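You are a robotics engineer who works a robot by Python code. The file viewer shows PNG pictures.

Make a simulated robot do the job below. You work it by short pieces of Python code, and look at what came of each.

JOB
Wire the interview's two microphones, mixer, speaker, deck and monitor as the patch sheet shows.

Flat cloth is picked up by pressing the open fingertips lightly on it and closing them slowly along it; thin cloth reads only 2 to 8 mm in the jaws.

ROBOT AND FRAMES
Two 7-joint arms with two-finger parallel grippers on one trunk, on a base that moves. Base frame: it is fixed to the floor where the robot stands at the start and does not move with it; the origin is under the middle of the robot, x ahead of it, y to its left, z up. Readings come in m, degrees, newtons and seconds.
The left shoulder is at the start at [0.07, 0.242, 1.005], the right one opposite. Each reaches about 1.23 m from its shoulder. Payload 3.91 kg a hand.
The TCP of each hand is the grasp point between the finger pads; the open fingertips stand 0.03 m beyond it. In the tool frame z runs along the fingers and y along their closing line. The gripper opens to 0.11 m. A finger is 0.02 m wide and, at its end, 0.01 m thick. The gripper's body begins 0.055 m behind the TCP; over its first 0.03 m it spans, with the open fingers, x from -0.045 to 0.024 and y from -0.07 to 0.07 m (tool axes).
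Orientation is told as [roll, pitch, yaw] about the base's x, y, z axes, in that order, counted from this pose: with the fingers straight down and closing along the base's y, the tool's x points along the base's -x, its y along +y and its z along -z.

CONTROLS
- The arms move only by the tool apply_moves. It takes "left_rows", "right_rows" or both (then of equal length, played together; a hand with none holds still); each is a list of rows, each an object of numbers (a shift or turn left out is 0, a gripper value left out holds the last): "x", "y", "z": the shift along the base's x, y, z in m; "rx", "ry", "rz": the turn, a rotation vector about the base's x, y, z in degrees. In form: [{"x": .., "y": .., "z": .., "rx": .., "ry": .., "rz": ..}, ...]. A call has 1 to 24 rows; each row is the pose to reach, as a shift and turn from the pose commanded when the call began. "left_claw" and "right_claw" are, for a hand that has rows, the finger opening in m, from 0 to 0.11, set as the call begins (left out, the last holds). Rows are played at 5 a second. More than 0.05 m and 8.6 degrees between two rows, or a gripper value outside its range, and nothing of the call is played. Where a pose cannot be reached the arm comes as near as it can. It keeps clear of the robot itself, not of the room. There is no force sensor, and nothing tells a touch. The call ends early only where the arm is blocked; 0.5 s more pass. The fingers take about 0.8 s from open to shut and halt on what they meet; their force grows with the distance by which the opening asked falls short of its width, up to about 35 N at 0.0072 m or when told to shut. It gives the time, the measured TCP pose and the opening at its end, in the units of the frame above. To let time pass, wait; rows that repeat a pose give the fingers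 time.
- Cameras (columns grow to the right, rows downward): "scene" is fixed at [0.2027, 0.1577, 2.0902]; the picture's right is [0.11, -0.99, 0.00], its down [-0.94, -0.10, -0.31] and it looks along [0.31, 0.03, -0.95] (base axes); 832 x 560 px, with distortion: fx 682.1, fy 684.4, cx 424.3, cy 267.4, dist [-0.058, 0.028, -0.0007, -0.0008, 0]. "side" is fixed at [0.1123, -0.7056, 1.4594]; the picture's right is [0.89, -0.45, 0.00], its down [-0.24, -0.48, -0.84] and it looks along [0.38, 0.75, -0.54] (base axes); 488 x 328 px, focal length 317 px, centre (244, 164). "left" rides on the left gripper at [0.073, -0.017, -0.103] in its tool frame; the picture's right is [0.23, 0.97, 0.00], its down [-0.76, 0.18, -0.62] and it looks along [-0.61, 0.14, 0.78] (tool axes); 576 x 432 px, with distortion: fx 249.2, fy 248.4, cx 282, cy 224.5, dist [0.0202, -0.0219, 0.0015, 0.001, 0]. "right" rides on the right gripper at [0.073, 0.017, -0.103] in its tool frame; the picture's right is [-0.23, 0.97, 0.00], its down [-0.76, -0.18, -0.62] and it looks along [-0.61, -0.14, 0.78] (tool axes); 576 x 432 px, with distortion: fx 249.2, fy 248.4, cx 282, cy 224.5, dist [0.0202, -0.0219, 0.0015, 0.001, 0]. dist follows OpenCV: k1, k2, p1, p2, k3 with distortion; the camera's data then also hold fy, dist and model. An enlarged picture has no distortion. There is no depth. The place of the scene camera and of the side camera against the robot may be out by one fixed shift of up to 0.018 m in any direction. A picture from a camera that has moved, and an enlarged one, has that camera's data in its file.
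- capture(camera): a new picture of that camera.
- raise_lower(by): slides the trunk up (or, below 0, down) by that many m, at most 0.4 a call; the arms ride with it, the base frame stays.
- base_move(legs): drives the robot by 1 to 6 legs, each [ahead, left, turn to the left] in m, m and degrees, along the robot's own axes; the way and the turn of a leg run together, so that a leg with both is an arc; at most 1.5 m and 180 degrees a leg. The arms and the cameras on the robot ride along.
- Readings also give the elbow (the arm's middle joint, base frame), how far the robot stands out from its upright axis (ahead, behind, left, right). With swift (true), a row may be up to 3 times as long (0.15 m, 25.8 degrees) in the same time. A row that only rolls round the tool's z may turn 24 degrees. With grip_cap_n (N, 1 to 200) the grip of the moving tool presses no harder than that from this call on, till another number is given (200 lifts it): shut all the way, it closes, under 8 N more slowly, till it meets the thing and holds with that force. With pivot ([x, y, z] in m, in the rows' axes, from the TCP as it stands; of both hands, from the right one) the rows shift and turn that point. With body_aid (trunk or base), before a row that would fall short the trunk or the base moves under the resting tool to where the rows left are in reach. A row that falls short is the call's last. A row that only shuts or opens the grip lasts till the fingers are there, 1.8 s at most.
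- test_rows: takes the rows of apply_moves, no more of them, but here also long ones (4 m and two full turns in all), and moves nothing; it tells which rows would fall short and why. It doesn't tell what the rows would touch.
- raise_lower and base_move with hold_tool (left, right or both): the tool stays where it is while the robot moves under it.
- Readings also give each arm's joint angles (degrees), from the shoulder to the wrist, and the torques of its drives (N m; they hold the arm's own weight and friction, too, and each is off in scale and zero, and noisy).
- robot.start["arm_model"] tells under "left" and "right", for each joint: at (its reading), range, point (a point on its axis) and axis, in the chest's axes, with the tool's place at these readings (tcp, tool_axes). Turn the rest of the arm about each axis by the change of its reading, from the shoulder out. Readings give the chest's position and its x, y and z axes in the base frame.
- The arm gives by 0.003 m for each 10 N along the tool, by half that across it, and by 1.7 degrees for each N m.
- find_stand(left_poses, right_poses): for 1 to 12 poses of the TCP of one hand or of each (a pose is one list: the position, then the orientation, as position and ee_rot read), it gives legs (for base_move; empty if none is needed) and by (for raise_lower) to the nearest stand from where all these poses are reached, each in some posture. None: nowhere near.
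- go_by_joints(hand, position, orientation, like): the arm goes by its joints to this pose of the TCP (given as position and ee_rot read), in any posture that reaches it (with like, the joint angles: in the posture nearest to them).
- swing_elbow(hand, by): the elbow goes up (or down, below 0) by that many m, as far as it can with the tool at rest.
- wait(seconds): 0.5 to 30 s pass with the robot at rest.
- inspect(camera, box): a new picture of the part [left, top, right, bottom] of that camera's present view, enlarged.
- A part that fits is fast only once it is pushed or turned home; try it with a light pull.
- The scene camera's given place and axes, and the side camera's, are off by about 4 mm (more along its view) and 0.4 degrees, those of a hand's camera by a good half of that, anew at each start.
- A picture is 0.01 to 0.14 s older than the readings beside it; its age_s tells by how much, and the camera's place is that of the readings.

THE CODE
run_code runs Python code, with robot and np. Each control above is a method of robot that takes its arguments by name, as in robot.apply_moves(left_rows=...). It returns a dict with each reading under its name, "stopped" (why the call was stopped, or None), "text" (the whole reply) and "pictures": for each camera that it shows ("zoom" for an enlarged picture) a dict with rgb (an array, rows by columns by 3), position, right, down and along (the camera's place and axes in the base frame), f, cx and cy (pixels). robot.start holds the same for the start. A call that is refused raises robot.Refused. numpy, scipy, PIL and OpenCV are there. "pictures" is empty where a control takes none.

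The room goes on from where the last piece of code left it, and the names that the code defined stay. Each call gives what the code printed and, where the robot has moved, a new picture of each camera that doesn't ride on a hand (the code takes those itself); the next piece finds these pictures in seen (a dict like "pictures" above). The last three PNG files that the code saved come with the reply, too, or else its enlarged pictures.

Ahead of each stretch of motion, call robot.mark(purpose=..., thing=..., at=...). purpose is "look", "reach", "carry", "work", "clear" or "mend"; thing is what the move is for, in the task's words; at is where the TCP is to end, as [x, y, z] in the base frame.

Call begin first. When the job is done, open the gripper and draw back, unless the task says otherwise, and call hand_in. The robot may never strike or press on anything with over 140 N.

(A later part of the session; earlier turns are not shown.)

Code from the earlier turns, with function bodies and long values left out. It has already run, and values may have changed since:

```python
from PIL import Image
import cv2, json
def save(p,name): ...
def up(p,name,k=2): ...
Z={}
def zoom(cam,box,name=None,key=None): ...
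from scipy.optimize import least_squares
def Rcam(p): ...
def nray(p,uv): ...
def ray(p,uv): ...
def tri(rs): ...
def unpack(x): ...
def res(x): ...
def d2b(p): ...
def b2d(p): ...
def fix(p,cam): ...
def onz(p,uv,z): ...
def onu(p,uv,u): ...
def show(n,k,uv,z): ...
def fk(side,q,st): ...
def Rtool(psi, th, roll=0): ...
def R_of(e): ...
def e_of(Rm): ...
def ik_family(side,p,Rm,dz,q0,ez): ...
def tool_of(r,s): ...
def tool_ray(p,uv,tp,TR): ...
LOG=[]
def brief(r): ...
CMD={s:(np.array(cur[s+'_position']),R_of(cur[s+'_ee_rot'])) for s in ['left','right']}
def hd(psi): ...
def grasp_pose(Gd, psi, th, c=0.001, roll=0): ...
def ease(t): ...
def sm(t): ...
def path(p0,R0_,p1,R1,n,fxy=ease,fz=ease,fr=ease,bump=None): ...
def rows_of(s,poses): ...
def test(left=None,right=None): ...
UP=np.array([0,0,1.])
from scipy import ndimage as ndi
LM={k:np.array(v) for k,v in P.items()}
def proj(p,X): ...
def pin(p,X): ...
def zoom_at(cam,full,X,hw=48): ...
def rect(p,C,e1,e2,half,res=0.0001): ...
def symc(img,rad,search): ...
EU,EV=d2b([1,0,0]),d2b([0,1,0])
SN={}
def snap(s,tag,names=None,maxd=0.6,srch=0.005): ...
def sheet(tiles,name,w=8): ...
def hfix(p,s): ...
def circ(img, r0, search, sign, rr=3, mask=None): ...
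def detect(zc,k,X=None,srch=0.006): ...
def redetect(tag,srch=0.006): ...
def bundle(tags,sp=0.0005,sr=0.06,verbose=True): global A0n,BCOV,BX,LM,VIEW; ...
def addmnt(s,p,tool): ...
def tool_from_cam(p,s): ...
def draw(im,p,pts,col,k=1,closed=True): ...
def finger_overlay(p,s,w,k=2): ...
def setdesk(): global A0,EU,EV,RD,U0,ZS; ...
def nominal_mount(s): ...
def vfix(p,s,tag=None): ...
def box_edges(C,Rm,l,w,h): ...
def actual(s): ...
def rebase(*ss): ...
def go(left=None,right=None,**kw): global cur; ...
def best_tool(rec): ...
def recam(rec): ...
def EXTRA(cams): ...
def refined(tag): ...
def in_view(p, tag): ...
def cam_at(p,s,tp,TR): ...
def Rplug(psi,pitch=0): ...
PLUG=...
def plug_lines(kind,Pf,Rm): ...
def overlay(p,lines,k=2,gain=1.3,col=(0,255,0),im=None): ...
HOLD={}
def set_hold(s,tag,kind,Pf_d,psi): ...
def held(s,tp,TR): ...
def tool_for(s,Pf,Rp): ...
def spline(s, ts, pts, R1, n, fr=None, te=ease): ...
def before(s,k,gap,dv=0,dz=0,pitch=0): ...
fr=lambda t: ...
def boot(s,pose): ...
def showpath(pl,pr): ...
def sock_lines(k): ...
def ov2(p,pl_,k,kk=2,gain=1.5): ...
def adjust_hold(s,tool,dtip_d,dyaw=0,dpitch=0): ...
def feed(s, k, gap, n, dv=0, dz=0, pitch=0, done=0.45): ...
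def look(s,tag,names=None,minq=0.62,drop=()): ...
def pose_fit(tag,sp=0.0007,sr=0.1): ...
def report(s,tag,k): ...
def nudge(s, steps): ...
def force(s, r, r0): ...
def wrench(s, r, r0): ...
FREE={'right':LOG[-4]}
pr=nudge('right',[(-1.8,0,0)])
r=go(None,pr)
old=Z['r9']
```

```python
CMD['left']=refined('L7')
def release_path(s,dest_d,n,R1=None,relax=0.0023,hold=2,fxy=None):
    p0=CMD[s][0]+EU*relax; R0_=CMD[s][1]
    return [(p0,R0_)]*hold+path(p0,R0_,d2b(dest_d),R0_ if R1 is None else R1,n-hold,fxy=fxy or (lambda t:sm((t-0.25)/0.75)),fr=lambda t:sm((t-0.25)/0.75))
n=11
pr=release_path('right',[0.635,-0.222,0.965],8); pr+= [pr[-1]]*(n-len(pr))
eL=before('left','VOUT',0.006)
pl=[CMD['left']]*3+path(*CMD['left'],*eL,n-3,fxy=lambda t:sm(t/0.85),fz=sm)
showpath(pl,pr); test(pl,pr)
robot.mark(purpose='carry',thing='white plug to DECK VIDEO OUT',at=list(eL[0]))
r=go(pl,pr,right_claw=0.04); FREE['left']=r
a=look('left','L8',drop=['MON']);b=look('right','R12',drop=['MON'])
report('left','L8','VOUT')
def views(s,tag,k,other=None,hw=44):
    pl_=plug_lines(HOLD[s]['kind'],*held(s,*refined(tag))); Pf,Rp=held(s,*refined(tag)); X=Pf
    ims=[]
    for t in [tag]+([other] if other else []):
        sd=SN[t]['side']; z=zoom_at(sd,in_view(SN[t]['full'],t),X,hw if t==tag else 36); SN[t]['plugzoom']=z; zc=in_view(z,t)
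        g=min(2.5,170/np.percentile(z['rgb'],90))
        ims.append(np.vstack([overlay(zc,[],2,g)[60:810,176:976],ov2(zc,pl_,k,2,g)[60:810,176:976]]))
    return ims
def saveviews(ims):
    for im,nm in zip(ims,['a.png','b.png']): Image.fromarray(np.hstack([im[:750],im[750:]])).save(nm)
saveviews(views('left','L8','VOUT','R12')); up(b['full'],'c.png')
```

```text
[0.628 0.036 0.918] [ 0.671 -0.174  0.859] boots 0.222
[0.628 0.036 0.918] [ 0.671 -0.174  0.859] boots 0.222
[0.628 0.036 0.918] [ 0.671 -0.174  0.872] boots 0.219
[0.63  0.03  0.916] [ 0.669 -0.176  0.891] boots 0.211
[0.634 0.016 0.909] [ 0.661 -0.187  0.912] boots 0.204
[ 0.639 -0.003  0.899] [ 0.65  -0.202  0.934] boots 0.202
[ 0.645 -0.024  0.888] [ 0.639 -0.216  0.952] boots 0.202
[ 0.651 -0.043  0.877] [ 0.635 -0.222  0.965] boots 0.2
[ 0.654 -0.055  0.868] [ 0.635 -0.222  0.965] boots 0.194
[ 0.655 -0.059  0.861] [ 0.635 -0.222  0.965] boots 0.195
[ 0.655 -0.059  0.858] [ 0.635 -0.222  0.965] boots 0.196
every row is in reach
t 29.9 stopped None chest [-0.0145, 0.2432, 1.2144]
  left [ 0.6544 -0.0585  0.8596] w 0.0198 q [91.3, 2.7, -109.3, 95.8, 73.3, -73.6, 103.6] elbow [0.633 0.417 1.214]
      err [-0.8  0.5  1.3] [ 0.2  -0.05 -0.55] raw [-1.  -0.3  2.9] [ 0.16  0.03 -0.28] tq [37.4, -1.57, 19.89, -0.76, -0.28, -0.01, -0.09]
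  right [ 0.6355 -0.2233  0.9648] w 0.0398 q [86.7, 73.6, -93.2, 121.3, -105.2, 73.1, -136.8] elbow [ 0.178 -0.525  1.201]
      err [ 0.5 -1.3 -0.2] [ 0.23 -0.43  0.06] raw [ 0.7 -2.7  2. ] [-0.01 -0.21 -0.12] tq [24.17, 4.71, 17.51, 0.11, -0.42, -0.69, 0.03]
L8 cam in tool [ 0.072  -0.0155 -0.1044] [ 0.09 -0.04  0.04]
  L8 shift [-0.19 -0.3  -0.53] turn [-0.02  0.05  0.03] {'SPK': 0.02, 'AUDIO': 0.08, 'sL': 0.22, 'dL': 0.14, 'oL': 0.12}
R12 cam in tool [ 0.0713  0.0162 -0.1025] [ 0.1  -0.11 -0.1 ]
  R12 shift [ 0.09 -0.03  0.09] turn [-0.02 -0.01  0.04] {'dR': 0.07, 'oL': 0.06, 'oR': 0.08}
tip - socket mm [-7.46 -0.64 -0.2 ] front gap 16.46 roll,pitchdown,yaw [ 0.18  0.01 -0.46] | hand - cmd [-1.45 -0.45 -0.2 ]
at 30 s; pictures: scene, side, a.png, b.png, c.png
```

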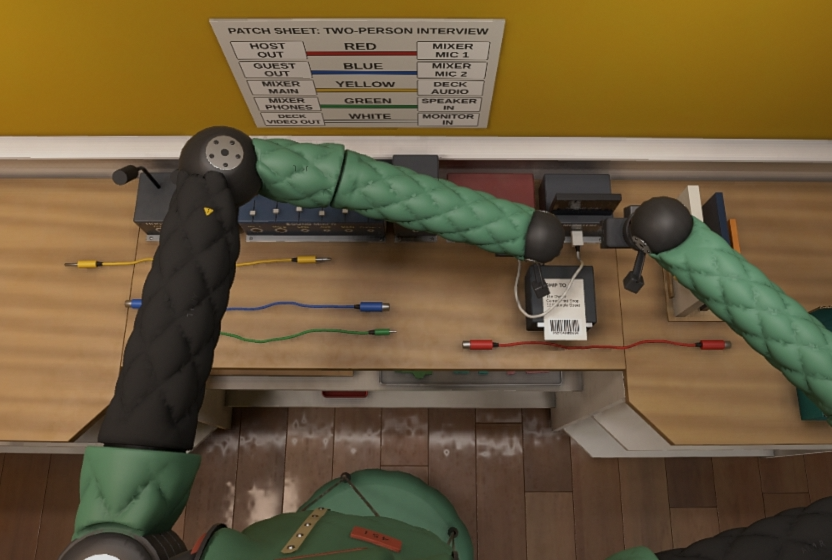

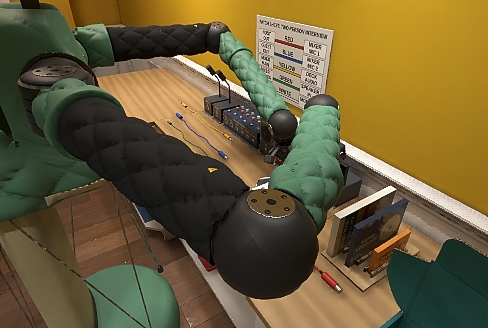

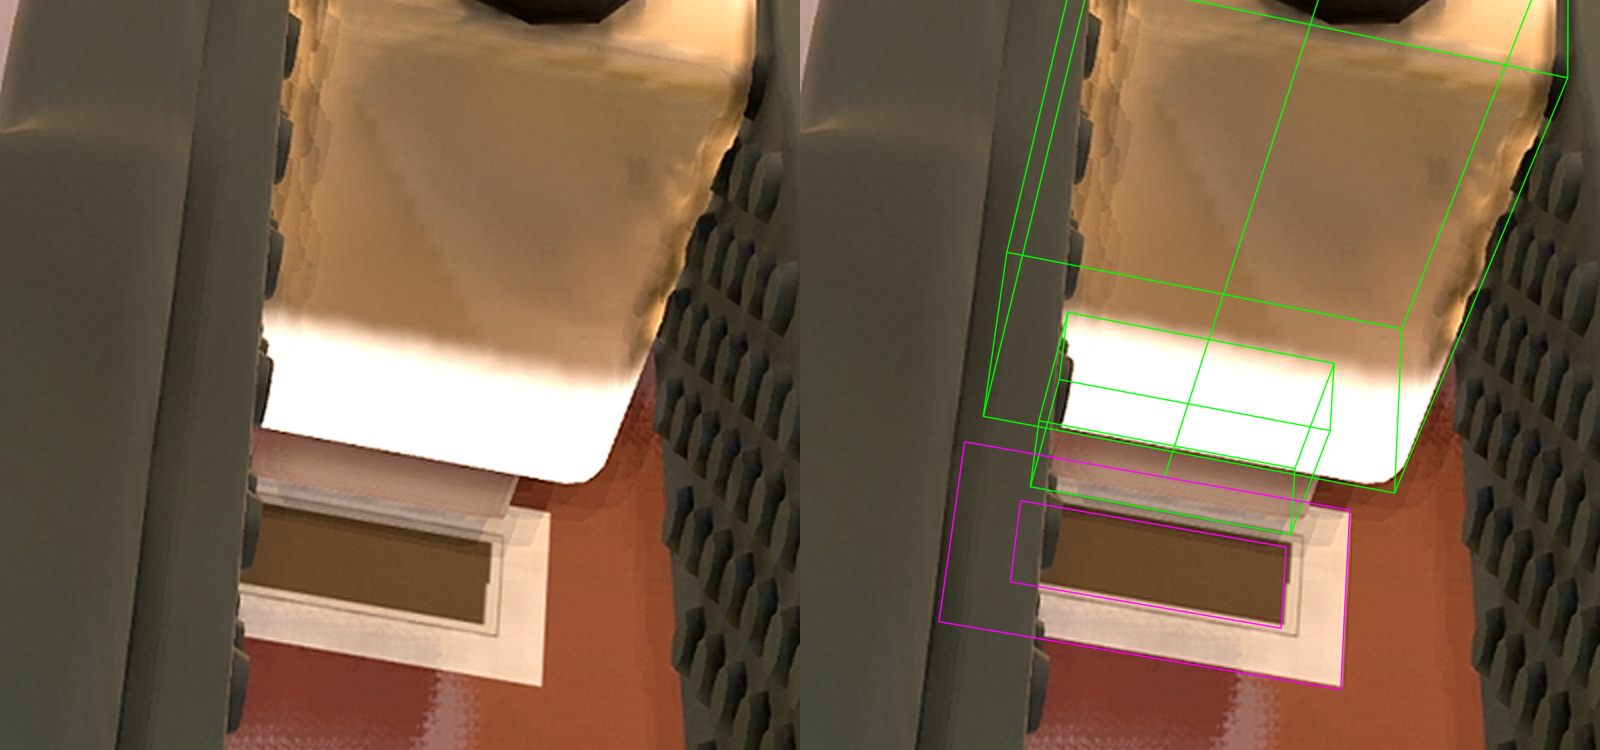

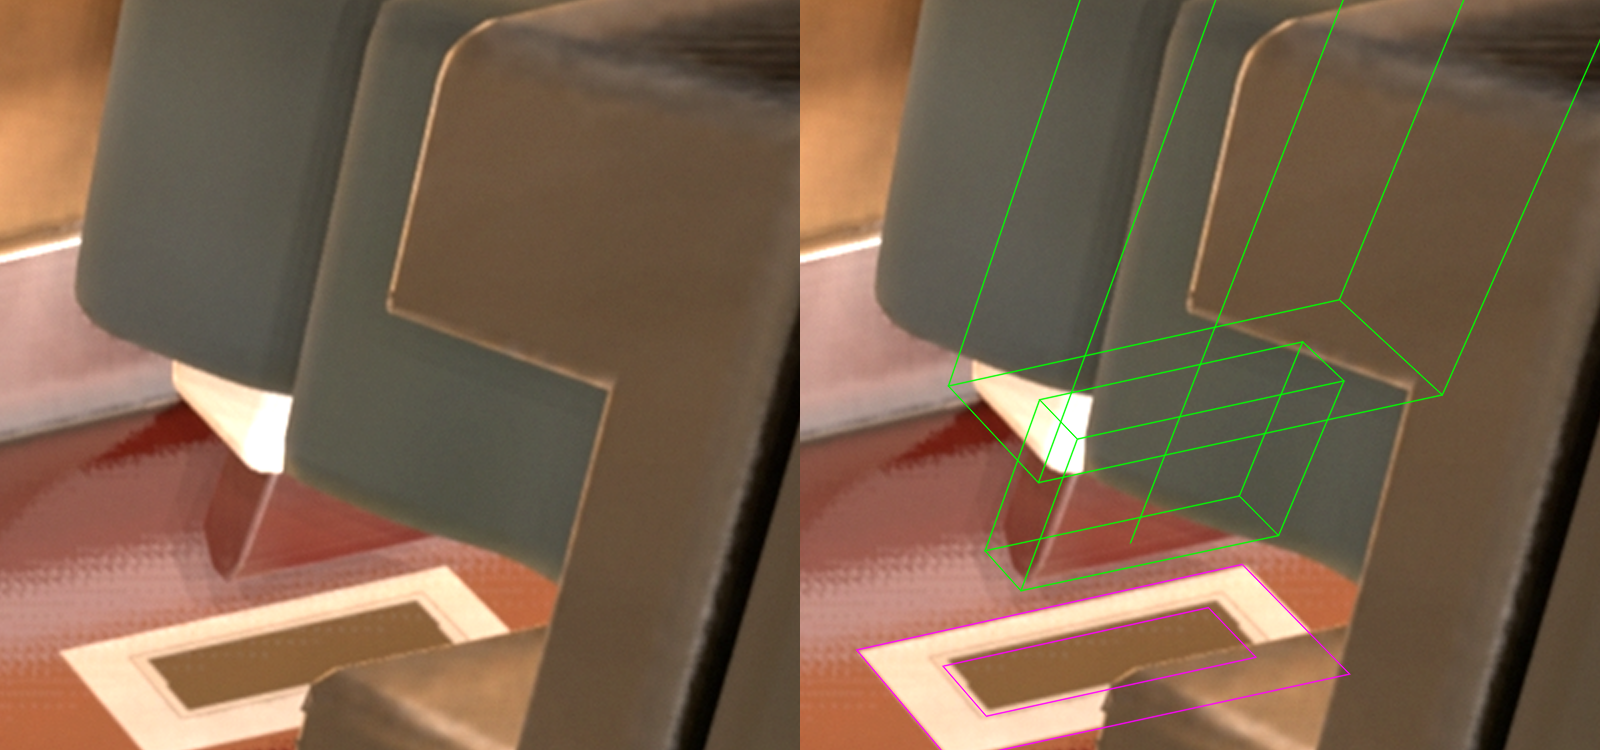

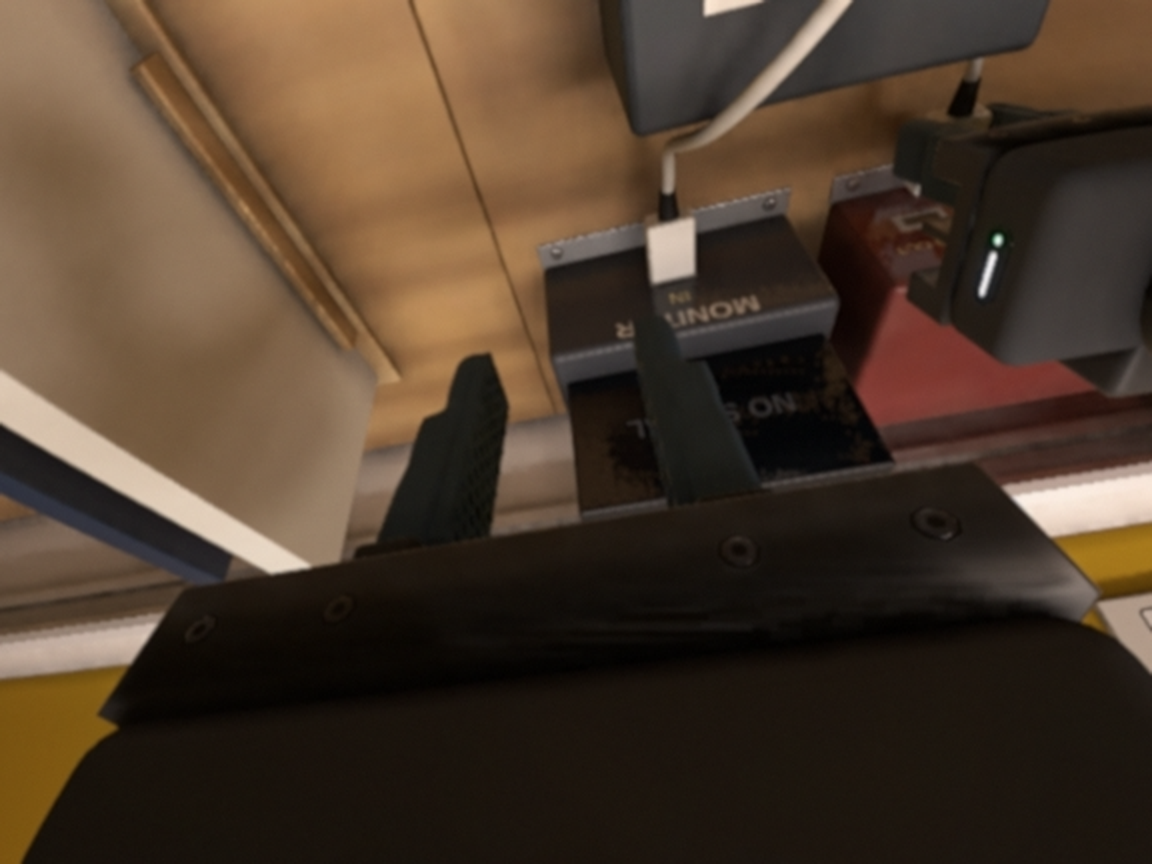

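```python
adjust_hold('left',refined('L8'),[-0.0004,0.00045,0],dyaw=0.4)
CMD['left']=refined('L8')
NT=[20]
def tag_for(s): NT[0]+=1; return s[0].upper()+str(NT[0])
def mv(s,poses,**kw): return go(poses,None,**kw) if s=='left' else go(None,poses,**kw)
def depth(s,k,names=None):
    t=tag_for(s); look(s,t,names=names,drop=[k]+DONE); report(s,t,k)
    Pf,Rp=held(s,*refined(t)); return t,b2d(Pf+Rp[:,0]*PLUG[HOLD[s]['kind']]['tl']-LM[k])[0],b2d(refined(t)[0]-CMD[s][0])
DONE=['MON']
ps=feed('left','VOUT',-0.005,5)
robot.mark(purpose='work',thing='white plug into DECK VIDEO OUT',at=list(ps[-1][0]))
r=mv('left',ps); f=wrench('left',r,FREE['left']); t,d,lag=depth('left','VOUT')
if d>0.0018 and f[0]<13:
    ps=nudge('left',[(4,0,0),(8,0,0),(10.5,0,0),(11.5,0,0)])
    robot.mark(purpose='work',thing='white plug into DECK VIDEO OUT',at=list(ps[-1][0]))
    r=mv('left',ps); f=wrench('left',r,FREE['left']); t,d,lag=depth('left','VOUT')
look('right','R13',drop=DONE)
saveviews(views('left',t,'VOUT','R13'))
```

```text
t 31.4 stopped None chest [-0.016, 0.243, 1.2129]
  left [ 0.6638 -0.06    0.8601] w 0.0198 q [91.0, 2.9, -108.9, 94.4, 73.9, -73.4, 101.8] elbow [0.636 0.421 1.212]
      err [-2.9 -0.9  1.8] [ 0.13  0.3  -0.17] raw [-4.6 -2.1  3.3] [ 0.27  0.39 -0.35] tq [40.12, 2.73, 20.31, -5.82, -1.86, -0.27, -0.24]
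  right [ 0.6355 -0.2232  0.9648] w 0.0398 q [86.7, 73.5, -93.2, 121.2, -105.1, 73.1, -136.8] elbow [ 0.178 -0.525  1.201]
      err [ 0.5 -1.2 -0.2] [ 0.23 -0.43  0.07] raw [ 0.7 -2.7  2. ] [-0.01 -0.2  -0.11] tq [24.21, 4.07, 17.3, -0.38, -0.45, -0.63, 0.05]
  force left [ 7.9 -0.4  0.2]
L21 cam in tool [ 0.0721 -0.0192 -0.1052] [ 0.12 -0.28 -0.16]
  L21 shift [ 1.25 -0.43 -0.19] turn [ 0.01 -0.    0.06] {'SPK': 0.02, 'AUDIO': 0.08, 'sL': 0.23, 'dL': 0.09, 'oL': 0.15}
tip - socket mm [ 2.8  -0.1   0.02] front gap 6.2 roll,pitchdown,yaw [ 0.18  0.43 -0.14] | hand - cmd [-2.   -0.1   0.28]
t 32.3 stopped None chest [-0.018, 0.2425, 1.2143]
  left [ 0.67   -0.0592  0.8583] w 0.0198 q [90.7, 2.9, -108.6, 93.3, 74.8, -73.5, 100.3] elbow [0.635 0.419 1.208]
      err [-8.2 -0.1 -0. ] [ 0.46  1.1  -0.18] raw [-9.8 -1.3  1.5] [ 0.6   1.19 -0.36] tq [44.86, 12.29, 21.81, -15.87, -5.16, -0.17, -0.24]
  right [ 0.6354 -0.2229  0.9642] w 0.0398 q [86.6, 73.4, -93.2, 121.1, -105.1, 73.1, -136.9] elbow [ 0.179 -0.522  1.202]
      err [ 0.4 -0.9 -0.8] [ 0.17 -0.48  0.1 ] raw [ 0.7 -2.3  1.4] [-0.06 -0.26 -0.08] tq [24.23, 4.11, 17.35, 0.04, -0.28, -0.65, 0.04]
  force left [24.3 -3.6 -0.6]
L22 cam in tool [ 0.0729 -0.0169 -0.1028] [ 0.05 -0.09  0.12]
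  L22 shift [ 0.64 -0.2   0.48] turn [-0.03 -0.02  0.02] {'SPK': 0.02, 'AUDIO': 0.06, 'VIN': 0.04, 'sL': 0.19, 'dL': 0.11, 'oL': 0.11}
tip - socket mm [ 8.31 -0.11 -0.17] front gap 0.68 roll,pitchdown,yaw [ 0.4   1.11 -0.07] | hand - cmd [-7.66 -0.26  0.49]
R13 cam in tool [ 0.0711  0.0175 -0.1018] [ 0.15 -0.06 -0.15]
  R13 shift [-0.11  0.15  0.32] turn [ 0.02 -0.01  0.02] {'oL': 0.08, 'oR': 0.07}
at 32 s; pictures: scene, side, a.png, b.png
```

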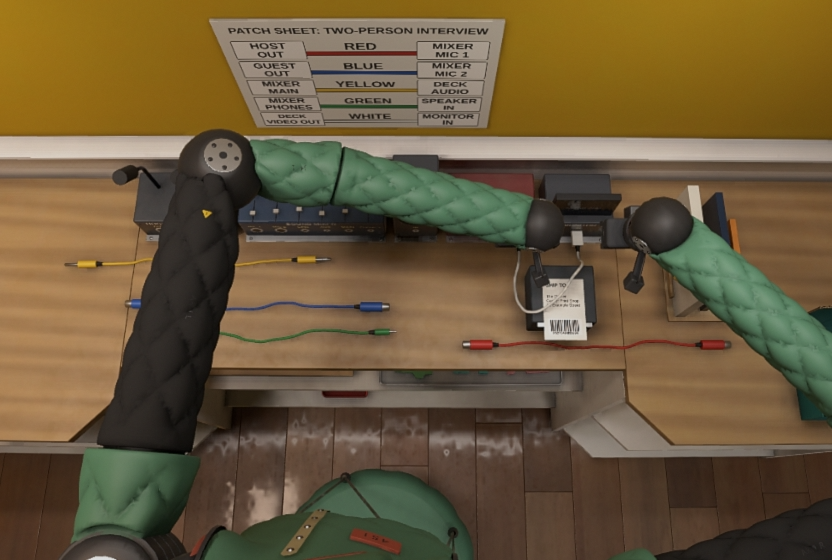

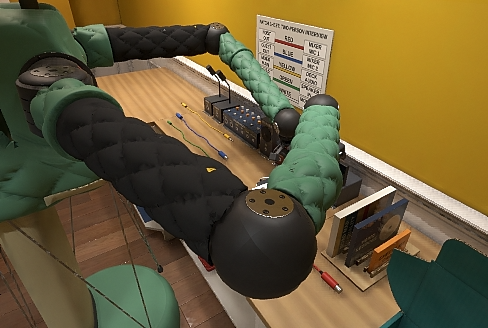

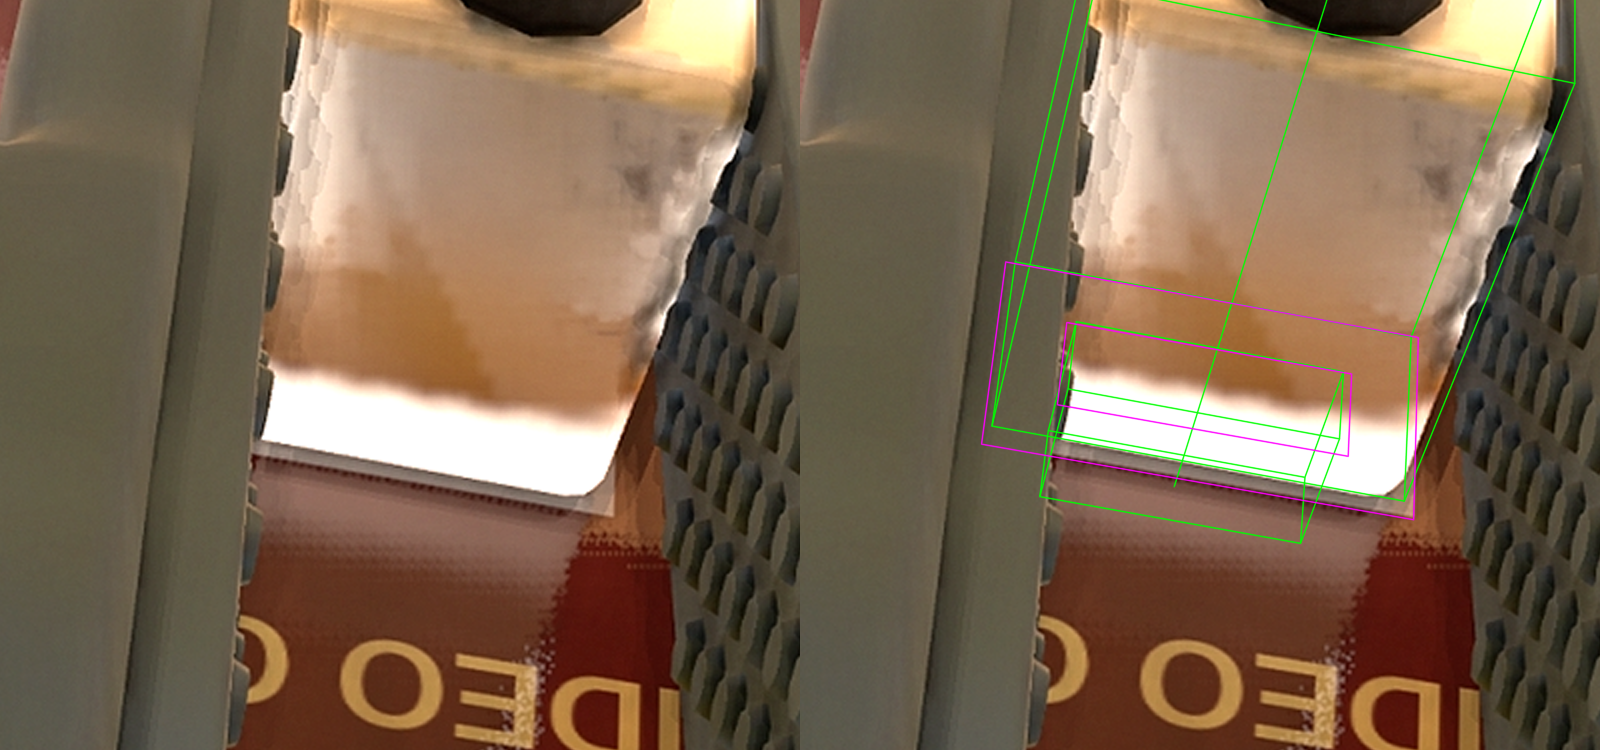

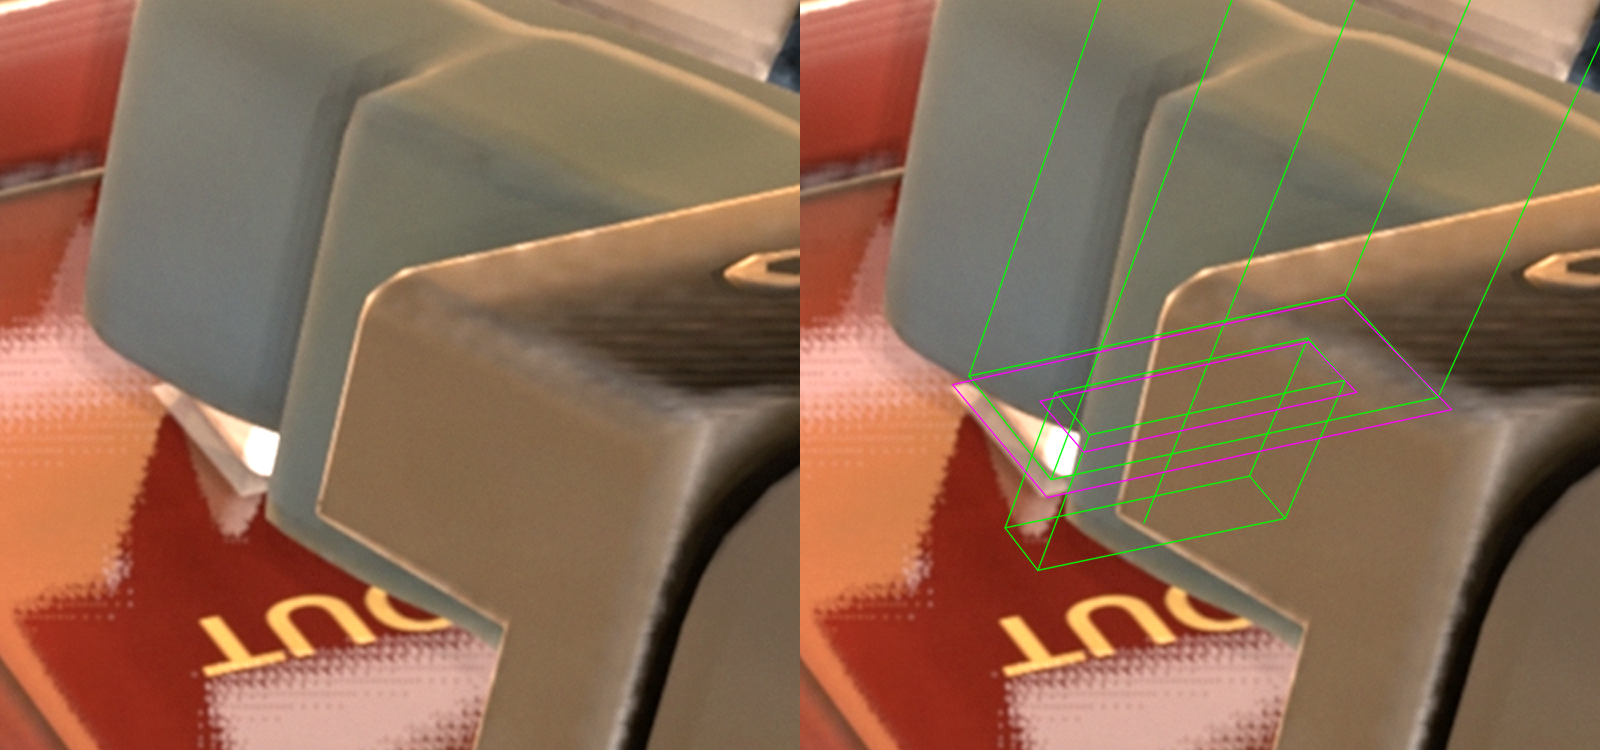

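```python
def pull(s,k,lag,what,extra=2.6):
    x=lag[0]*1000; ps=nudge(s,[(x*0.55,0,0),(x,0,0),(x-extra,0,0)])
    robot.mark(purpose='work',thing=what+', light pull',at=list(ps[-1][0]))
    r=mv(s,ps); wrench(s,r,FREE[s]); return depth(s,k)
t,d,lag=pull('left','VOUT',lag,'white plug in DECK VIDEO OUT')
DONE.append('VOUT')
p=zoom('scene',[55,240,125,287],'a.png','y1'); p=zoom('scene',[280,237,350,284],'b.png','y2')
saveviews2=views('left',t,'VOUT'); Image.fromarray(saveviews2[0][:750]).save('c.png')
```

```text
t 33.1 stopped None chest [-0.0154, 0.2421, 1.2134]
  left [ 0.6698 -0.0591  0.8595] w 0.0198 q [90.8, 2.9, -108.7, 94.1, 73.5, -73.6, 101.5] elbow [0.633 0.419 1.209]
      err [ 1.9 -0.   1.2] [ 0.26  0.13 -0.17] raw [ 0.2 -1.2  2.6] [ 0.39  0.22 -0.35] tq [38.01, -0.82, 20.27, -0.13, -0.15, -0.08, -0.15]
  right [ 0.6357 -0.2246  0.9647] w 0.0398 q [86.7, 73.5, -93.2, 121.2, -105.2, 73.1, -136.8] elbow [ 0.18  -0.524  1.203]
      err [ 0.7 -2.6 -0.3] [ 0.24 -0.43  0.2 ] raw [ 1.  -4.1  2. ] [ 0.01 -0.2   0.02] tq [24.75, 4.87, 17.65, 0.01, -0.48, -0.56, 0.11]
  force left [-0.8  0.5  1.2]
L23 cam in tool [ 0.0722 -0.0173 -0.1044] [-0.08 -0.06 -0.03]
  L23 shift [ 0.33 -0.38 -0.23] turn [-0.    0.    0.12] {'SPK': 0.04, 'AUDIO': 0.03, 'VIN': 0.06, 'dL': 0.12, 'oL': 0.18}
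tip - socket mm [ 8.12 -0.11  0.01] front gap 0.88 roll,pitchdown,yaw [ 0.18  0.14 -0.05] | hand - cmd [ 1.95 -0.16  0.1 ]
at 33 s; pictures: scene, side, a.png, b.png, c.png
```

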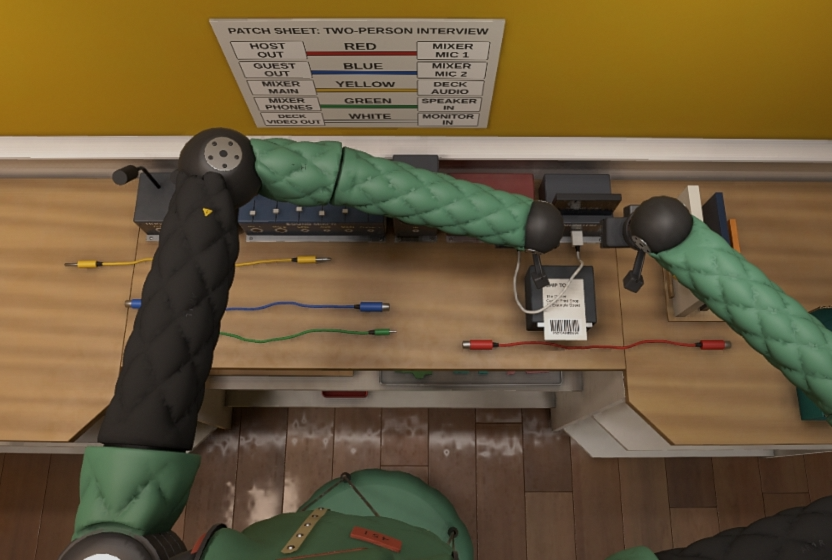

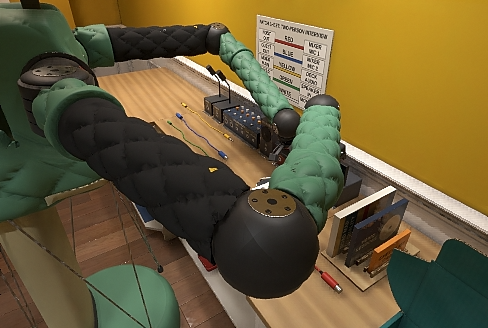

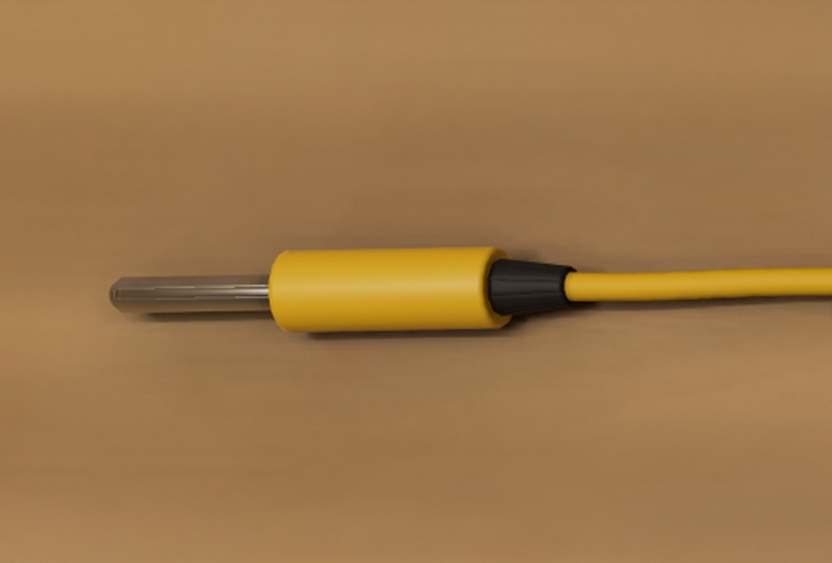

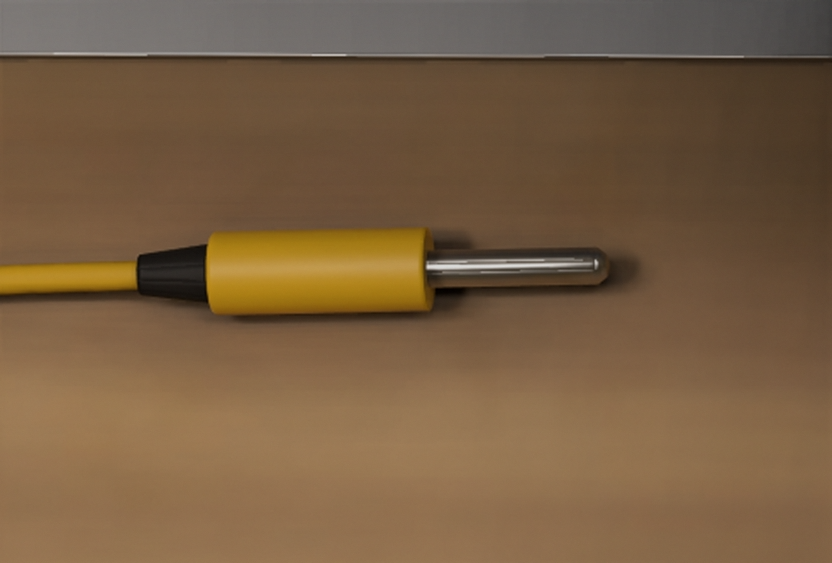

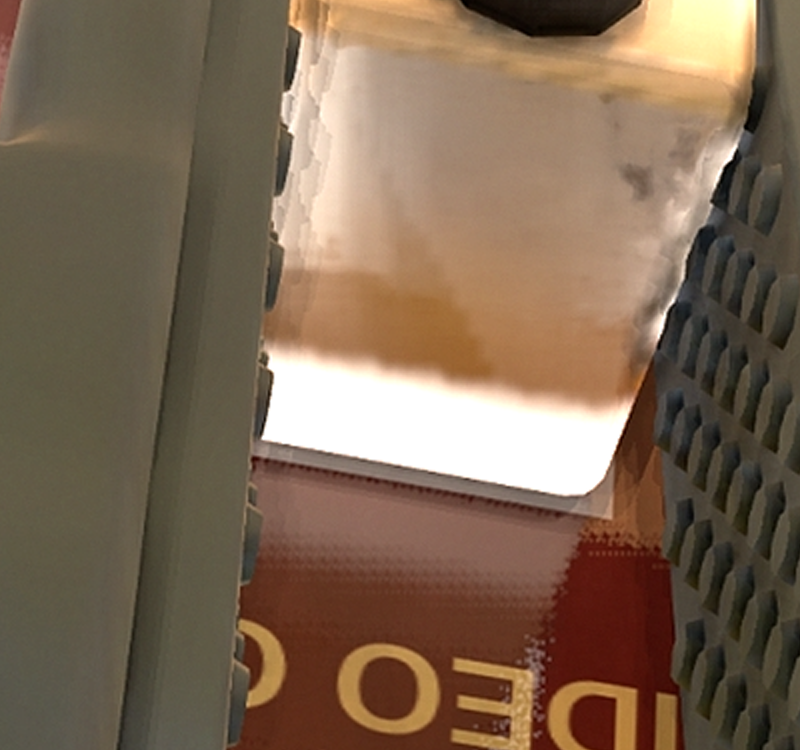

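```python
ps=nudge('left',[(-1.4,0,0)])
robot.mark(purpose='work',thing='white plug in DECK VIDEO OUT, light pull',at=list(ps[-1][0]))
r=mv('left',ps); wrench('left',r,FREE['left']); t,d,lag=depth('left','VOUT')
HUE={'yellow':lambda im:(np.minimum(im[...,0],im[...,1]*1.35)-im[...,2]*1.6)/(im.sum(2)+20),
     'blue':lambda im:(im[...,2]-im[...,0])/(im.sum(2)+20),
     'green':lambda im:(im[...,1]-0.5*(im[...,0]+im[...,2]))/(im.sum(2)+20),
     'red':lambda im:(im[...,0]-im[...,1]*1.6)/(im.sum(2)+20)}
KIND={'yellow':'yellow','green':'green','blue':'xlr','red':'xlr'}
def cyl_pts(Pf,Rp,l,r,ch=0.0006,n=48):
    an=np.linspace(0,2*np.pi,n,endpoint=False); out=[]
    for x,rr in [(0,r-ch),(-ch,r),(-l+ch,r),(-l,r-ch)]:
        out.append(Pf+np.stack([np.full(n,x),rr*np.cos(an),rr*np.sin(an)],1)@Rp.T)
    return np.vstack(out)
from scipy.spatial import ConvexHull
def hull_of(p,Pf,Rp,l,r):
    uv,_=proj(p,cyl_pts(Pf,Rp,l,r)); return uv[ConvexHull(uv).vertices]
def sdist(H,Q):
    E=np.roll(H,-1,0)-H; N=np.stack([E[:,1],-E[:,0]],1); N/=np.linalg.norm(N,axis=1)[:,None]+1e-12
    return ((Q[:,None,:]-H[None])*N[None]).sum(2).max(1)
def edge_pts(p,col,H,srch):
    f=cv2.GaussianBlur(HUE[col](p['rgb'].astype(np.float32)),(0,0),1.0)
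    Hc=np.vstack([H,H[:1]]); s=np.concatenate([[0],np.cumsum(np.linalg.norm(np.diff(Hc,axis=0),axis=1))]); ss=np.linspace(0,s[-1],160,endpoint=False)
    Q=np.stack([np.interp(ss,s,Hc[:,i]) for i in(0,1)],1); T=np.roll(Q,-1,0)-np.roll(Q,1,0); N=np.stack([T[:,1],-T[:,0]],1); N/=np.linalg.norm(N,axis=1)[:,None]
    ts=np.arange(-srch,srch+.01,0.25); X=Q[:,None]+N[:,None]*ts[None,:,None]
    V=ndi.map_coordinates(f,[X[...,1],X[...,0]],order=1,mode='nearest'); G=-(V[:,8:]-V[:,:-8]); j=G.argmax(1); w=G.max(1)
    E=Q+N*ts[j+4][:,None]; h,w_=f.shape; ok=(w>0.35*np.percentile(w,70))&(E[:,0]>2)&(E[:,1]>2)&(E[:,0]<w_-3)&(E[:,1]<h-3)
    return E[ok]
def fit_cyl(pics,col,x0,free,srch=(3,1.2,0.7),prior=None):
    # x: front centre u,v,z (m), heading, pitch (deg), length, radius
    x=np.array(x0,float); free=list(free); sc=np.array([1e-3,1e-3,1e-3,1,1,1e-3,1e-3])
    for sr in srch:
        Es=[];ppm=[]
        for p in pics:
            k=p['f']/pin(p,d2b(x[:3]))[1]/1000; ppm.append(k)
            Es.append(edge_pts(p,col,hull_of(p,d2b(x[:3]),Rplug(x[3],x[4]),x[5],x[6]),max(4,sr*k)))
        def f(y):
            z=x.copy(); z[free]+=y*sc[free]
            r=[sdist(hull_of(p,d2b(z[:3]),Rplug(z[3],z[4]),z[5],z[6]),E)/k/0.1 for p,E,k in zip(pics,Es,ppm)]
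            return np.concatenate(r)
        so=least_squares(f,np.zeros(len(free)),loss='cauchy',f_scale=1.0,diff_step=None,x_scale=1,jac=lambda y:np.stack([(f(y+0.01*e)-f(y-0.01*e))/0.02 for e in np.eye(len(free))],1)); x[free]+=so.x*sc[free]
    print('fit',col,np.round(x[:3],4),np.round(x[3:5],2),np.round(x[5:]*1000,2),'med mm',round(np.median(np.abs(so.fun))*0.1,3),len(so.fun))
    ims=[]
    for p,E in zip(pics,Es):
        im=overlay(p,plug_lines(KIND[col],d2b(x[:3]),Rplug(x[3],x[4])),1,min(2,190/np.percentile(p['rgb'],95)),col=(255,0,255))
        for e in E: cv2.circle(im,(int(round(e[0])),int(round(e[1]))),1,(0,255,255),-1)
        ims.append(cv2.resize(im,(640,int(640*im.shape[0]/im.shape[1]))))
    return x,ims
def strip(ims,name,w=2):
    h=max(i.shape[0] for i in ims); t=[np.pad(i,((0,h-i.shape[0]),(0,0),(0,0))) for i in ims]; sheet(t,name,w)
y1=fix(Z['y1'],'scene');y2=fix(Z['y2'],'scene'); ZT=0.800
a=onz(y1,(280,291),ZT+.007); b=onz(y2,(428,269),ZT+.007)
YL,i1=fit_cyl([y1],'yellow',[*a,91,0,.036,.007],[0,1,3,5,6]); YR,i2=fit_cyl([y2],'yellow',[*b,-89,0,.036,.007],[0,1,3,5,6])
print(onz(y1,(110,295),ZT+.007),onz(y2,(609,266),ZT+.007))
strip(i1+i2,'a.png')
```

```text
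t 33.4 stopped None chest [-0.015, 0.242, 1.2134]
  left [ 0.6687 -0.0602  0.86  ] w 0.0198 q [90.8, 3.0, -108.8, 94.3, 73.2, -73.5, 101.7] elbow [0.633 0.419 1.209]
      err [ 2.2 -1.1  1.7] [-0.   -0.1  -0.14] raw [ 0.6 -2.3  3.1] [ 0.13 -0.01 -0.33] tq [36.65, -2.97, 19.06, 3.36, 1.22, -0.55, -0.12]
  right [ 0.6353 -0.2248  0.965 ] w 0.0398 q [86.7, 73.6, -93.2, 121.3, -105.2, 73.1, -136.8] elbow [ 0.177 -0.525  1.203]
      err [ 0.3 -2.8 -0. ] [ 0.25 -0.45  0.19] raw [ 0.6 -4.3  2.2] [ 0.01 -0.23  0.01] tq [25.05, 5.02, 17.65, 0.53, -0.4, -0.57, 0.12]
  force left [-7.2  4.   2. ]
L24 cam in tool [ 0.0737 -0.0174 -0.1058] [ 0.16  0.01 -0.12]
  L24 shift [ 0.33  0.63 -0.48] turn [0.02 0.03 0.07] {'SPK': 0.02, 'AUDIO': 0.02, 'VIN': 0.03, 'sL': 0.17, 'dL': 0.11, 'oL': 0.19}
tip - socket mm [ 8.13 -0.1   0.03] front gap 0.87 roll,pitchdown,yaw [ 0.07 -0.1  -0.08] | hand - cmd [ 3.25 -0.09 -0.02]
fit yellow [0.6323 0.81   0.807 ] [91.44  0.  ] [36.5   6.82] med mm 0.059 144
fit yellow [0.6448 0.3369 0.807 ] [-88.42   0.  ] [36.61  6.82] med mm 0.048 150
[0.6314 0.8398 0.807 ] [0.6452 0.3073 0.807 ]
at 33 s; pictures: scene, side, a.png
```

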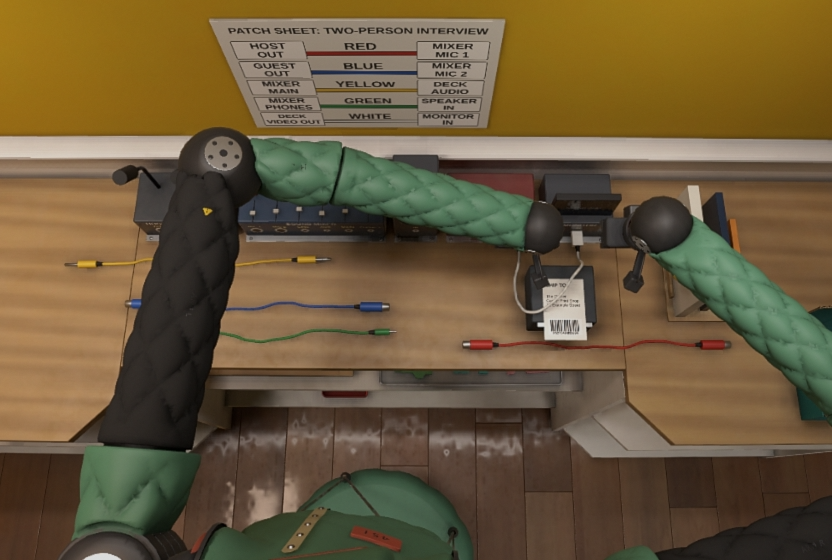

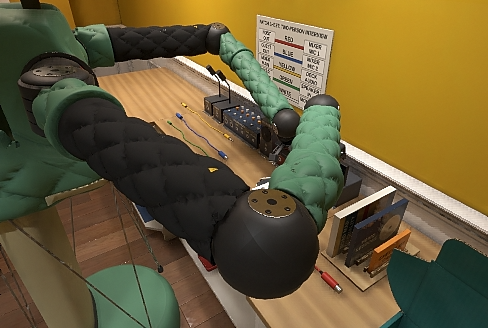

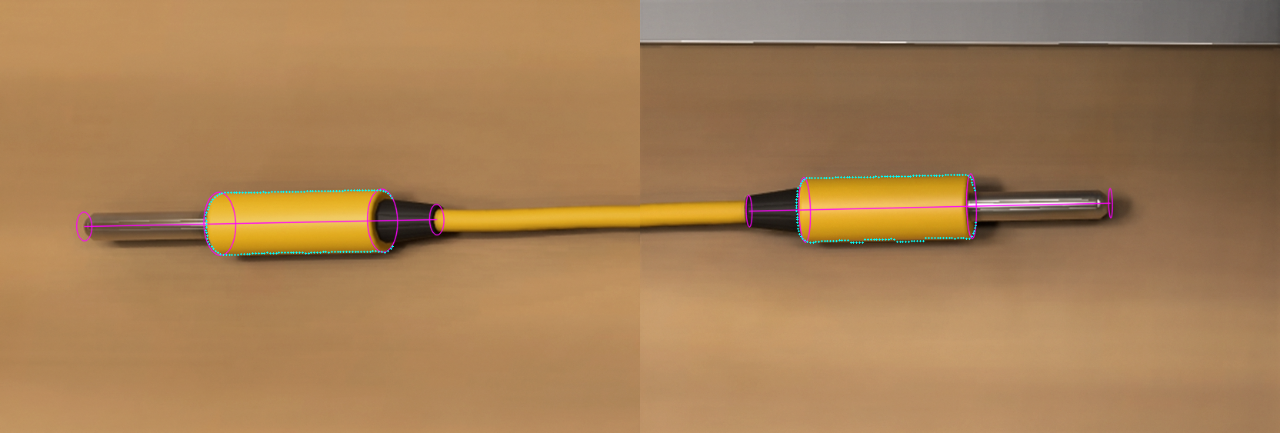

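```python
pl=release_path('left',[0.625,-0.045,0.955],7,relax=0.003)
robot.mark(purpose='clear',thing='white plug in DECK VIDEO OUT',at=list(pl[-1][0]))
r=go(pl,None,left_claw=0.036)
a=look('left','L25',drop=DONE); b=look('right','R25',drop=DONE); up(a['full'],'a.png')
CMD['left']=refined('L25');CMD['right']=refined('R25')
def grip_of(x,g,th,c=0.001,du=0): return grasp_pose(x[:3]-g*hd(x[3])+[du,0,0],x[3],th,c=c)
gL=grip_of(YL,0.020,15); gR=grip_of(YR,0.020,15,du=-0.004)
n=24
pl=spline('left',[0.2,0.75,0.92,1],[d2b([0.59,0.11,0.97]),d2b([0.595,0.62,0.96]),d2b([0.628,0.765,0.91]),gL[0]+0.045*UP],gL[1],n,fr=lambda t:ease((t-0.3)/0.7))
pr=spline('right',[0.25,0.7,0.9,1],[d2b([0.605,-0.10,0.975]),d2b([0.605,0.22,0.96]),d2b([0.635,0.35,0.91]),gR[0]+0.045*UP],gR[1],n,fr=lambda t:ease((t-0.2)/0.75))
showpath(pl,pr); test(pl,pr)
```

```text
t 35.4 stopped None chest [-0.0148, 0.2437, 1.2097]
  left [ 0.6267 -0.0441  0.9561] w 0.0357 q [97.2, 5.3, -104.0, 102.9, 78.5, -79.0, 105.6] elbow [0.633 0.442 1.269]
      err [1.7 0.9 1.1] [ 0.08 -0.18  0.24] raw [ 0.  -0.3  2.6] [ 0.22 -0.09  0.06] tq [35.85, 0.73, 19.96, -1.65, -0.23, -0.19, -0.21]
  right [ 0.6357 -0.2232  0.9636] w 0.0398 q [89.0, 73.5, -95.3, 121.3, -104.5, 72.9, -136.7] elbow [ 0.178 -0.525  1.203]
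      err [ 0.7 -1.2 -1.4] [ 0.24 -0.28  0.14] raw [ 0.9 -2.7  0.8] [-0.   -0.06 -0.04] tq [25.04, 3.71, 17.87, 0.19, -0.46, -0.5, 0.09]
L25 cam in tool [ 0.0726 -0.0175 -0.1031] [ 0.   -0.07  0.01]
  L25 shift [ 0.2  -1.08 -0.1 ] turn [0.04 0.01 0.09] {'AUX': 0.05, 'MAIN': 0.03, 'PHONES': 0.03, 'SPK': 0.03, 'AUDIO': 0.07, 'VIN': 0.07, 'mR': 0.11, 'sL': 0.1, 'dL': 0.09, 'dR': 0.04, 'oL': 0.08, 'oR': 0.15}
R25 cam in tool [ 0.0723  0.0171 -0.1012] [ 0.07  0.03 -0.17]
  R25 shift [0.07 0.15 0.09] turn [ 0.01 -0.01  0.04] {'VIN': 0.01, 'dR': 0.07, 'oL': 0.09, 'oR': 0.08}
[ 0.621 -0.028  0.958] [ 0.631 -0.213  0.966] boots 0.186
[ 0.615 -0.007  0.961] [ 0.627 -0.201  0.968] boots 0.195
[0.607 0.018 0.964] [ 0.622 -0.186  0.97 ] boots 0.205
[0.6   0.046 0.967] [ 0.617 -0.169  0.972] boots 0.216
[0.594 0.078 0.969] [ 0.612 -0.149  0.973] boots 0.227
[0.59  0.113 0.97 ] [ 0.608 -0.126  0.975] boots 0.238
[0.587 0.151 0.97 ] [ 0.605 -0.101  0.975] boots 0.251
[0.585 0.193 0.97 ] [ 0.603 -0.072  0.975] boots 0.262
[0.584 0.238 0.969] [ 0.601 -0.04   0.974] boots 0.272
[0.583 0.286 0.969] [ 0.599 -0.004  0.973] boots 0.281
[0.582 0.335 0.968] [0.599 0.034 0.972] boots 0.289
[0.582 0.385 0.967] [0.598 0.073 0.97 ] boots 0.297
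[0.583 0.435 0.966] [0.599 0.112 0.968] boots 0.304
[0.585 0.485 0.965] [0.6   0.151 0.966] boots 0.312
[0.588 0.533 0.963] [0.602 0.188 0.963] boots 0.32
[0.591 0.578 0.962] [0.605 0.223 0.96 ] boots 0.329
[0.595 0.621 0.96 ] [0.611 0.258 0.953] boots 0.334
[0.603 0.666 0.953] [0.619 0.294 0.941] boots 0.341
[0.613 0.709 0.94 ] [0.627 0.324 0.928] boots 0.353
[0.622 0.743 0.925] [0.633 0.344 0.916] boots 0.366
[0.628 0.764 0.911] [0.636 0.353 0.905] boots 0.376
[0.63  0.774 0.899] [0.638 0.359 0.895] boots 0.38
[0.632 0.781 0.888] [0.639 0.363 0.886] boots 0.383
[0.633 0.783 0.878] [0.64  0.364 0.878] boots 0.385
Traceback (most recent call last):
  File "code42", line 11, in <module>
    showpath(pl,pr); test(pl,pr)
                     ~~~~^^^^^^^
  File "code17", line 30, in test
    if left: kw['left_rows']=rows_of('left',left)
                             ~~~~~~~^^^^^^^^^^^^^
  File "code17", line 26, in rows_of
    assert mx[0]<0.0499 and mx[1]<8.55,(s,mx)
           ^^^^^^^^^^^^^^^^^^^^^^^^^^^
AssertionError: ('left', [np.float64(0.050203553873711296), np.float64(6.80027541721566)])
at 35 s; pictures: scene, side, a.png
```

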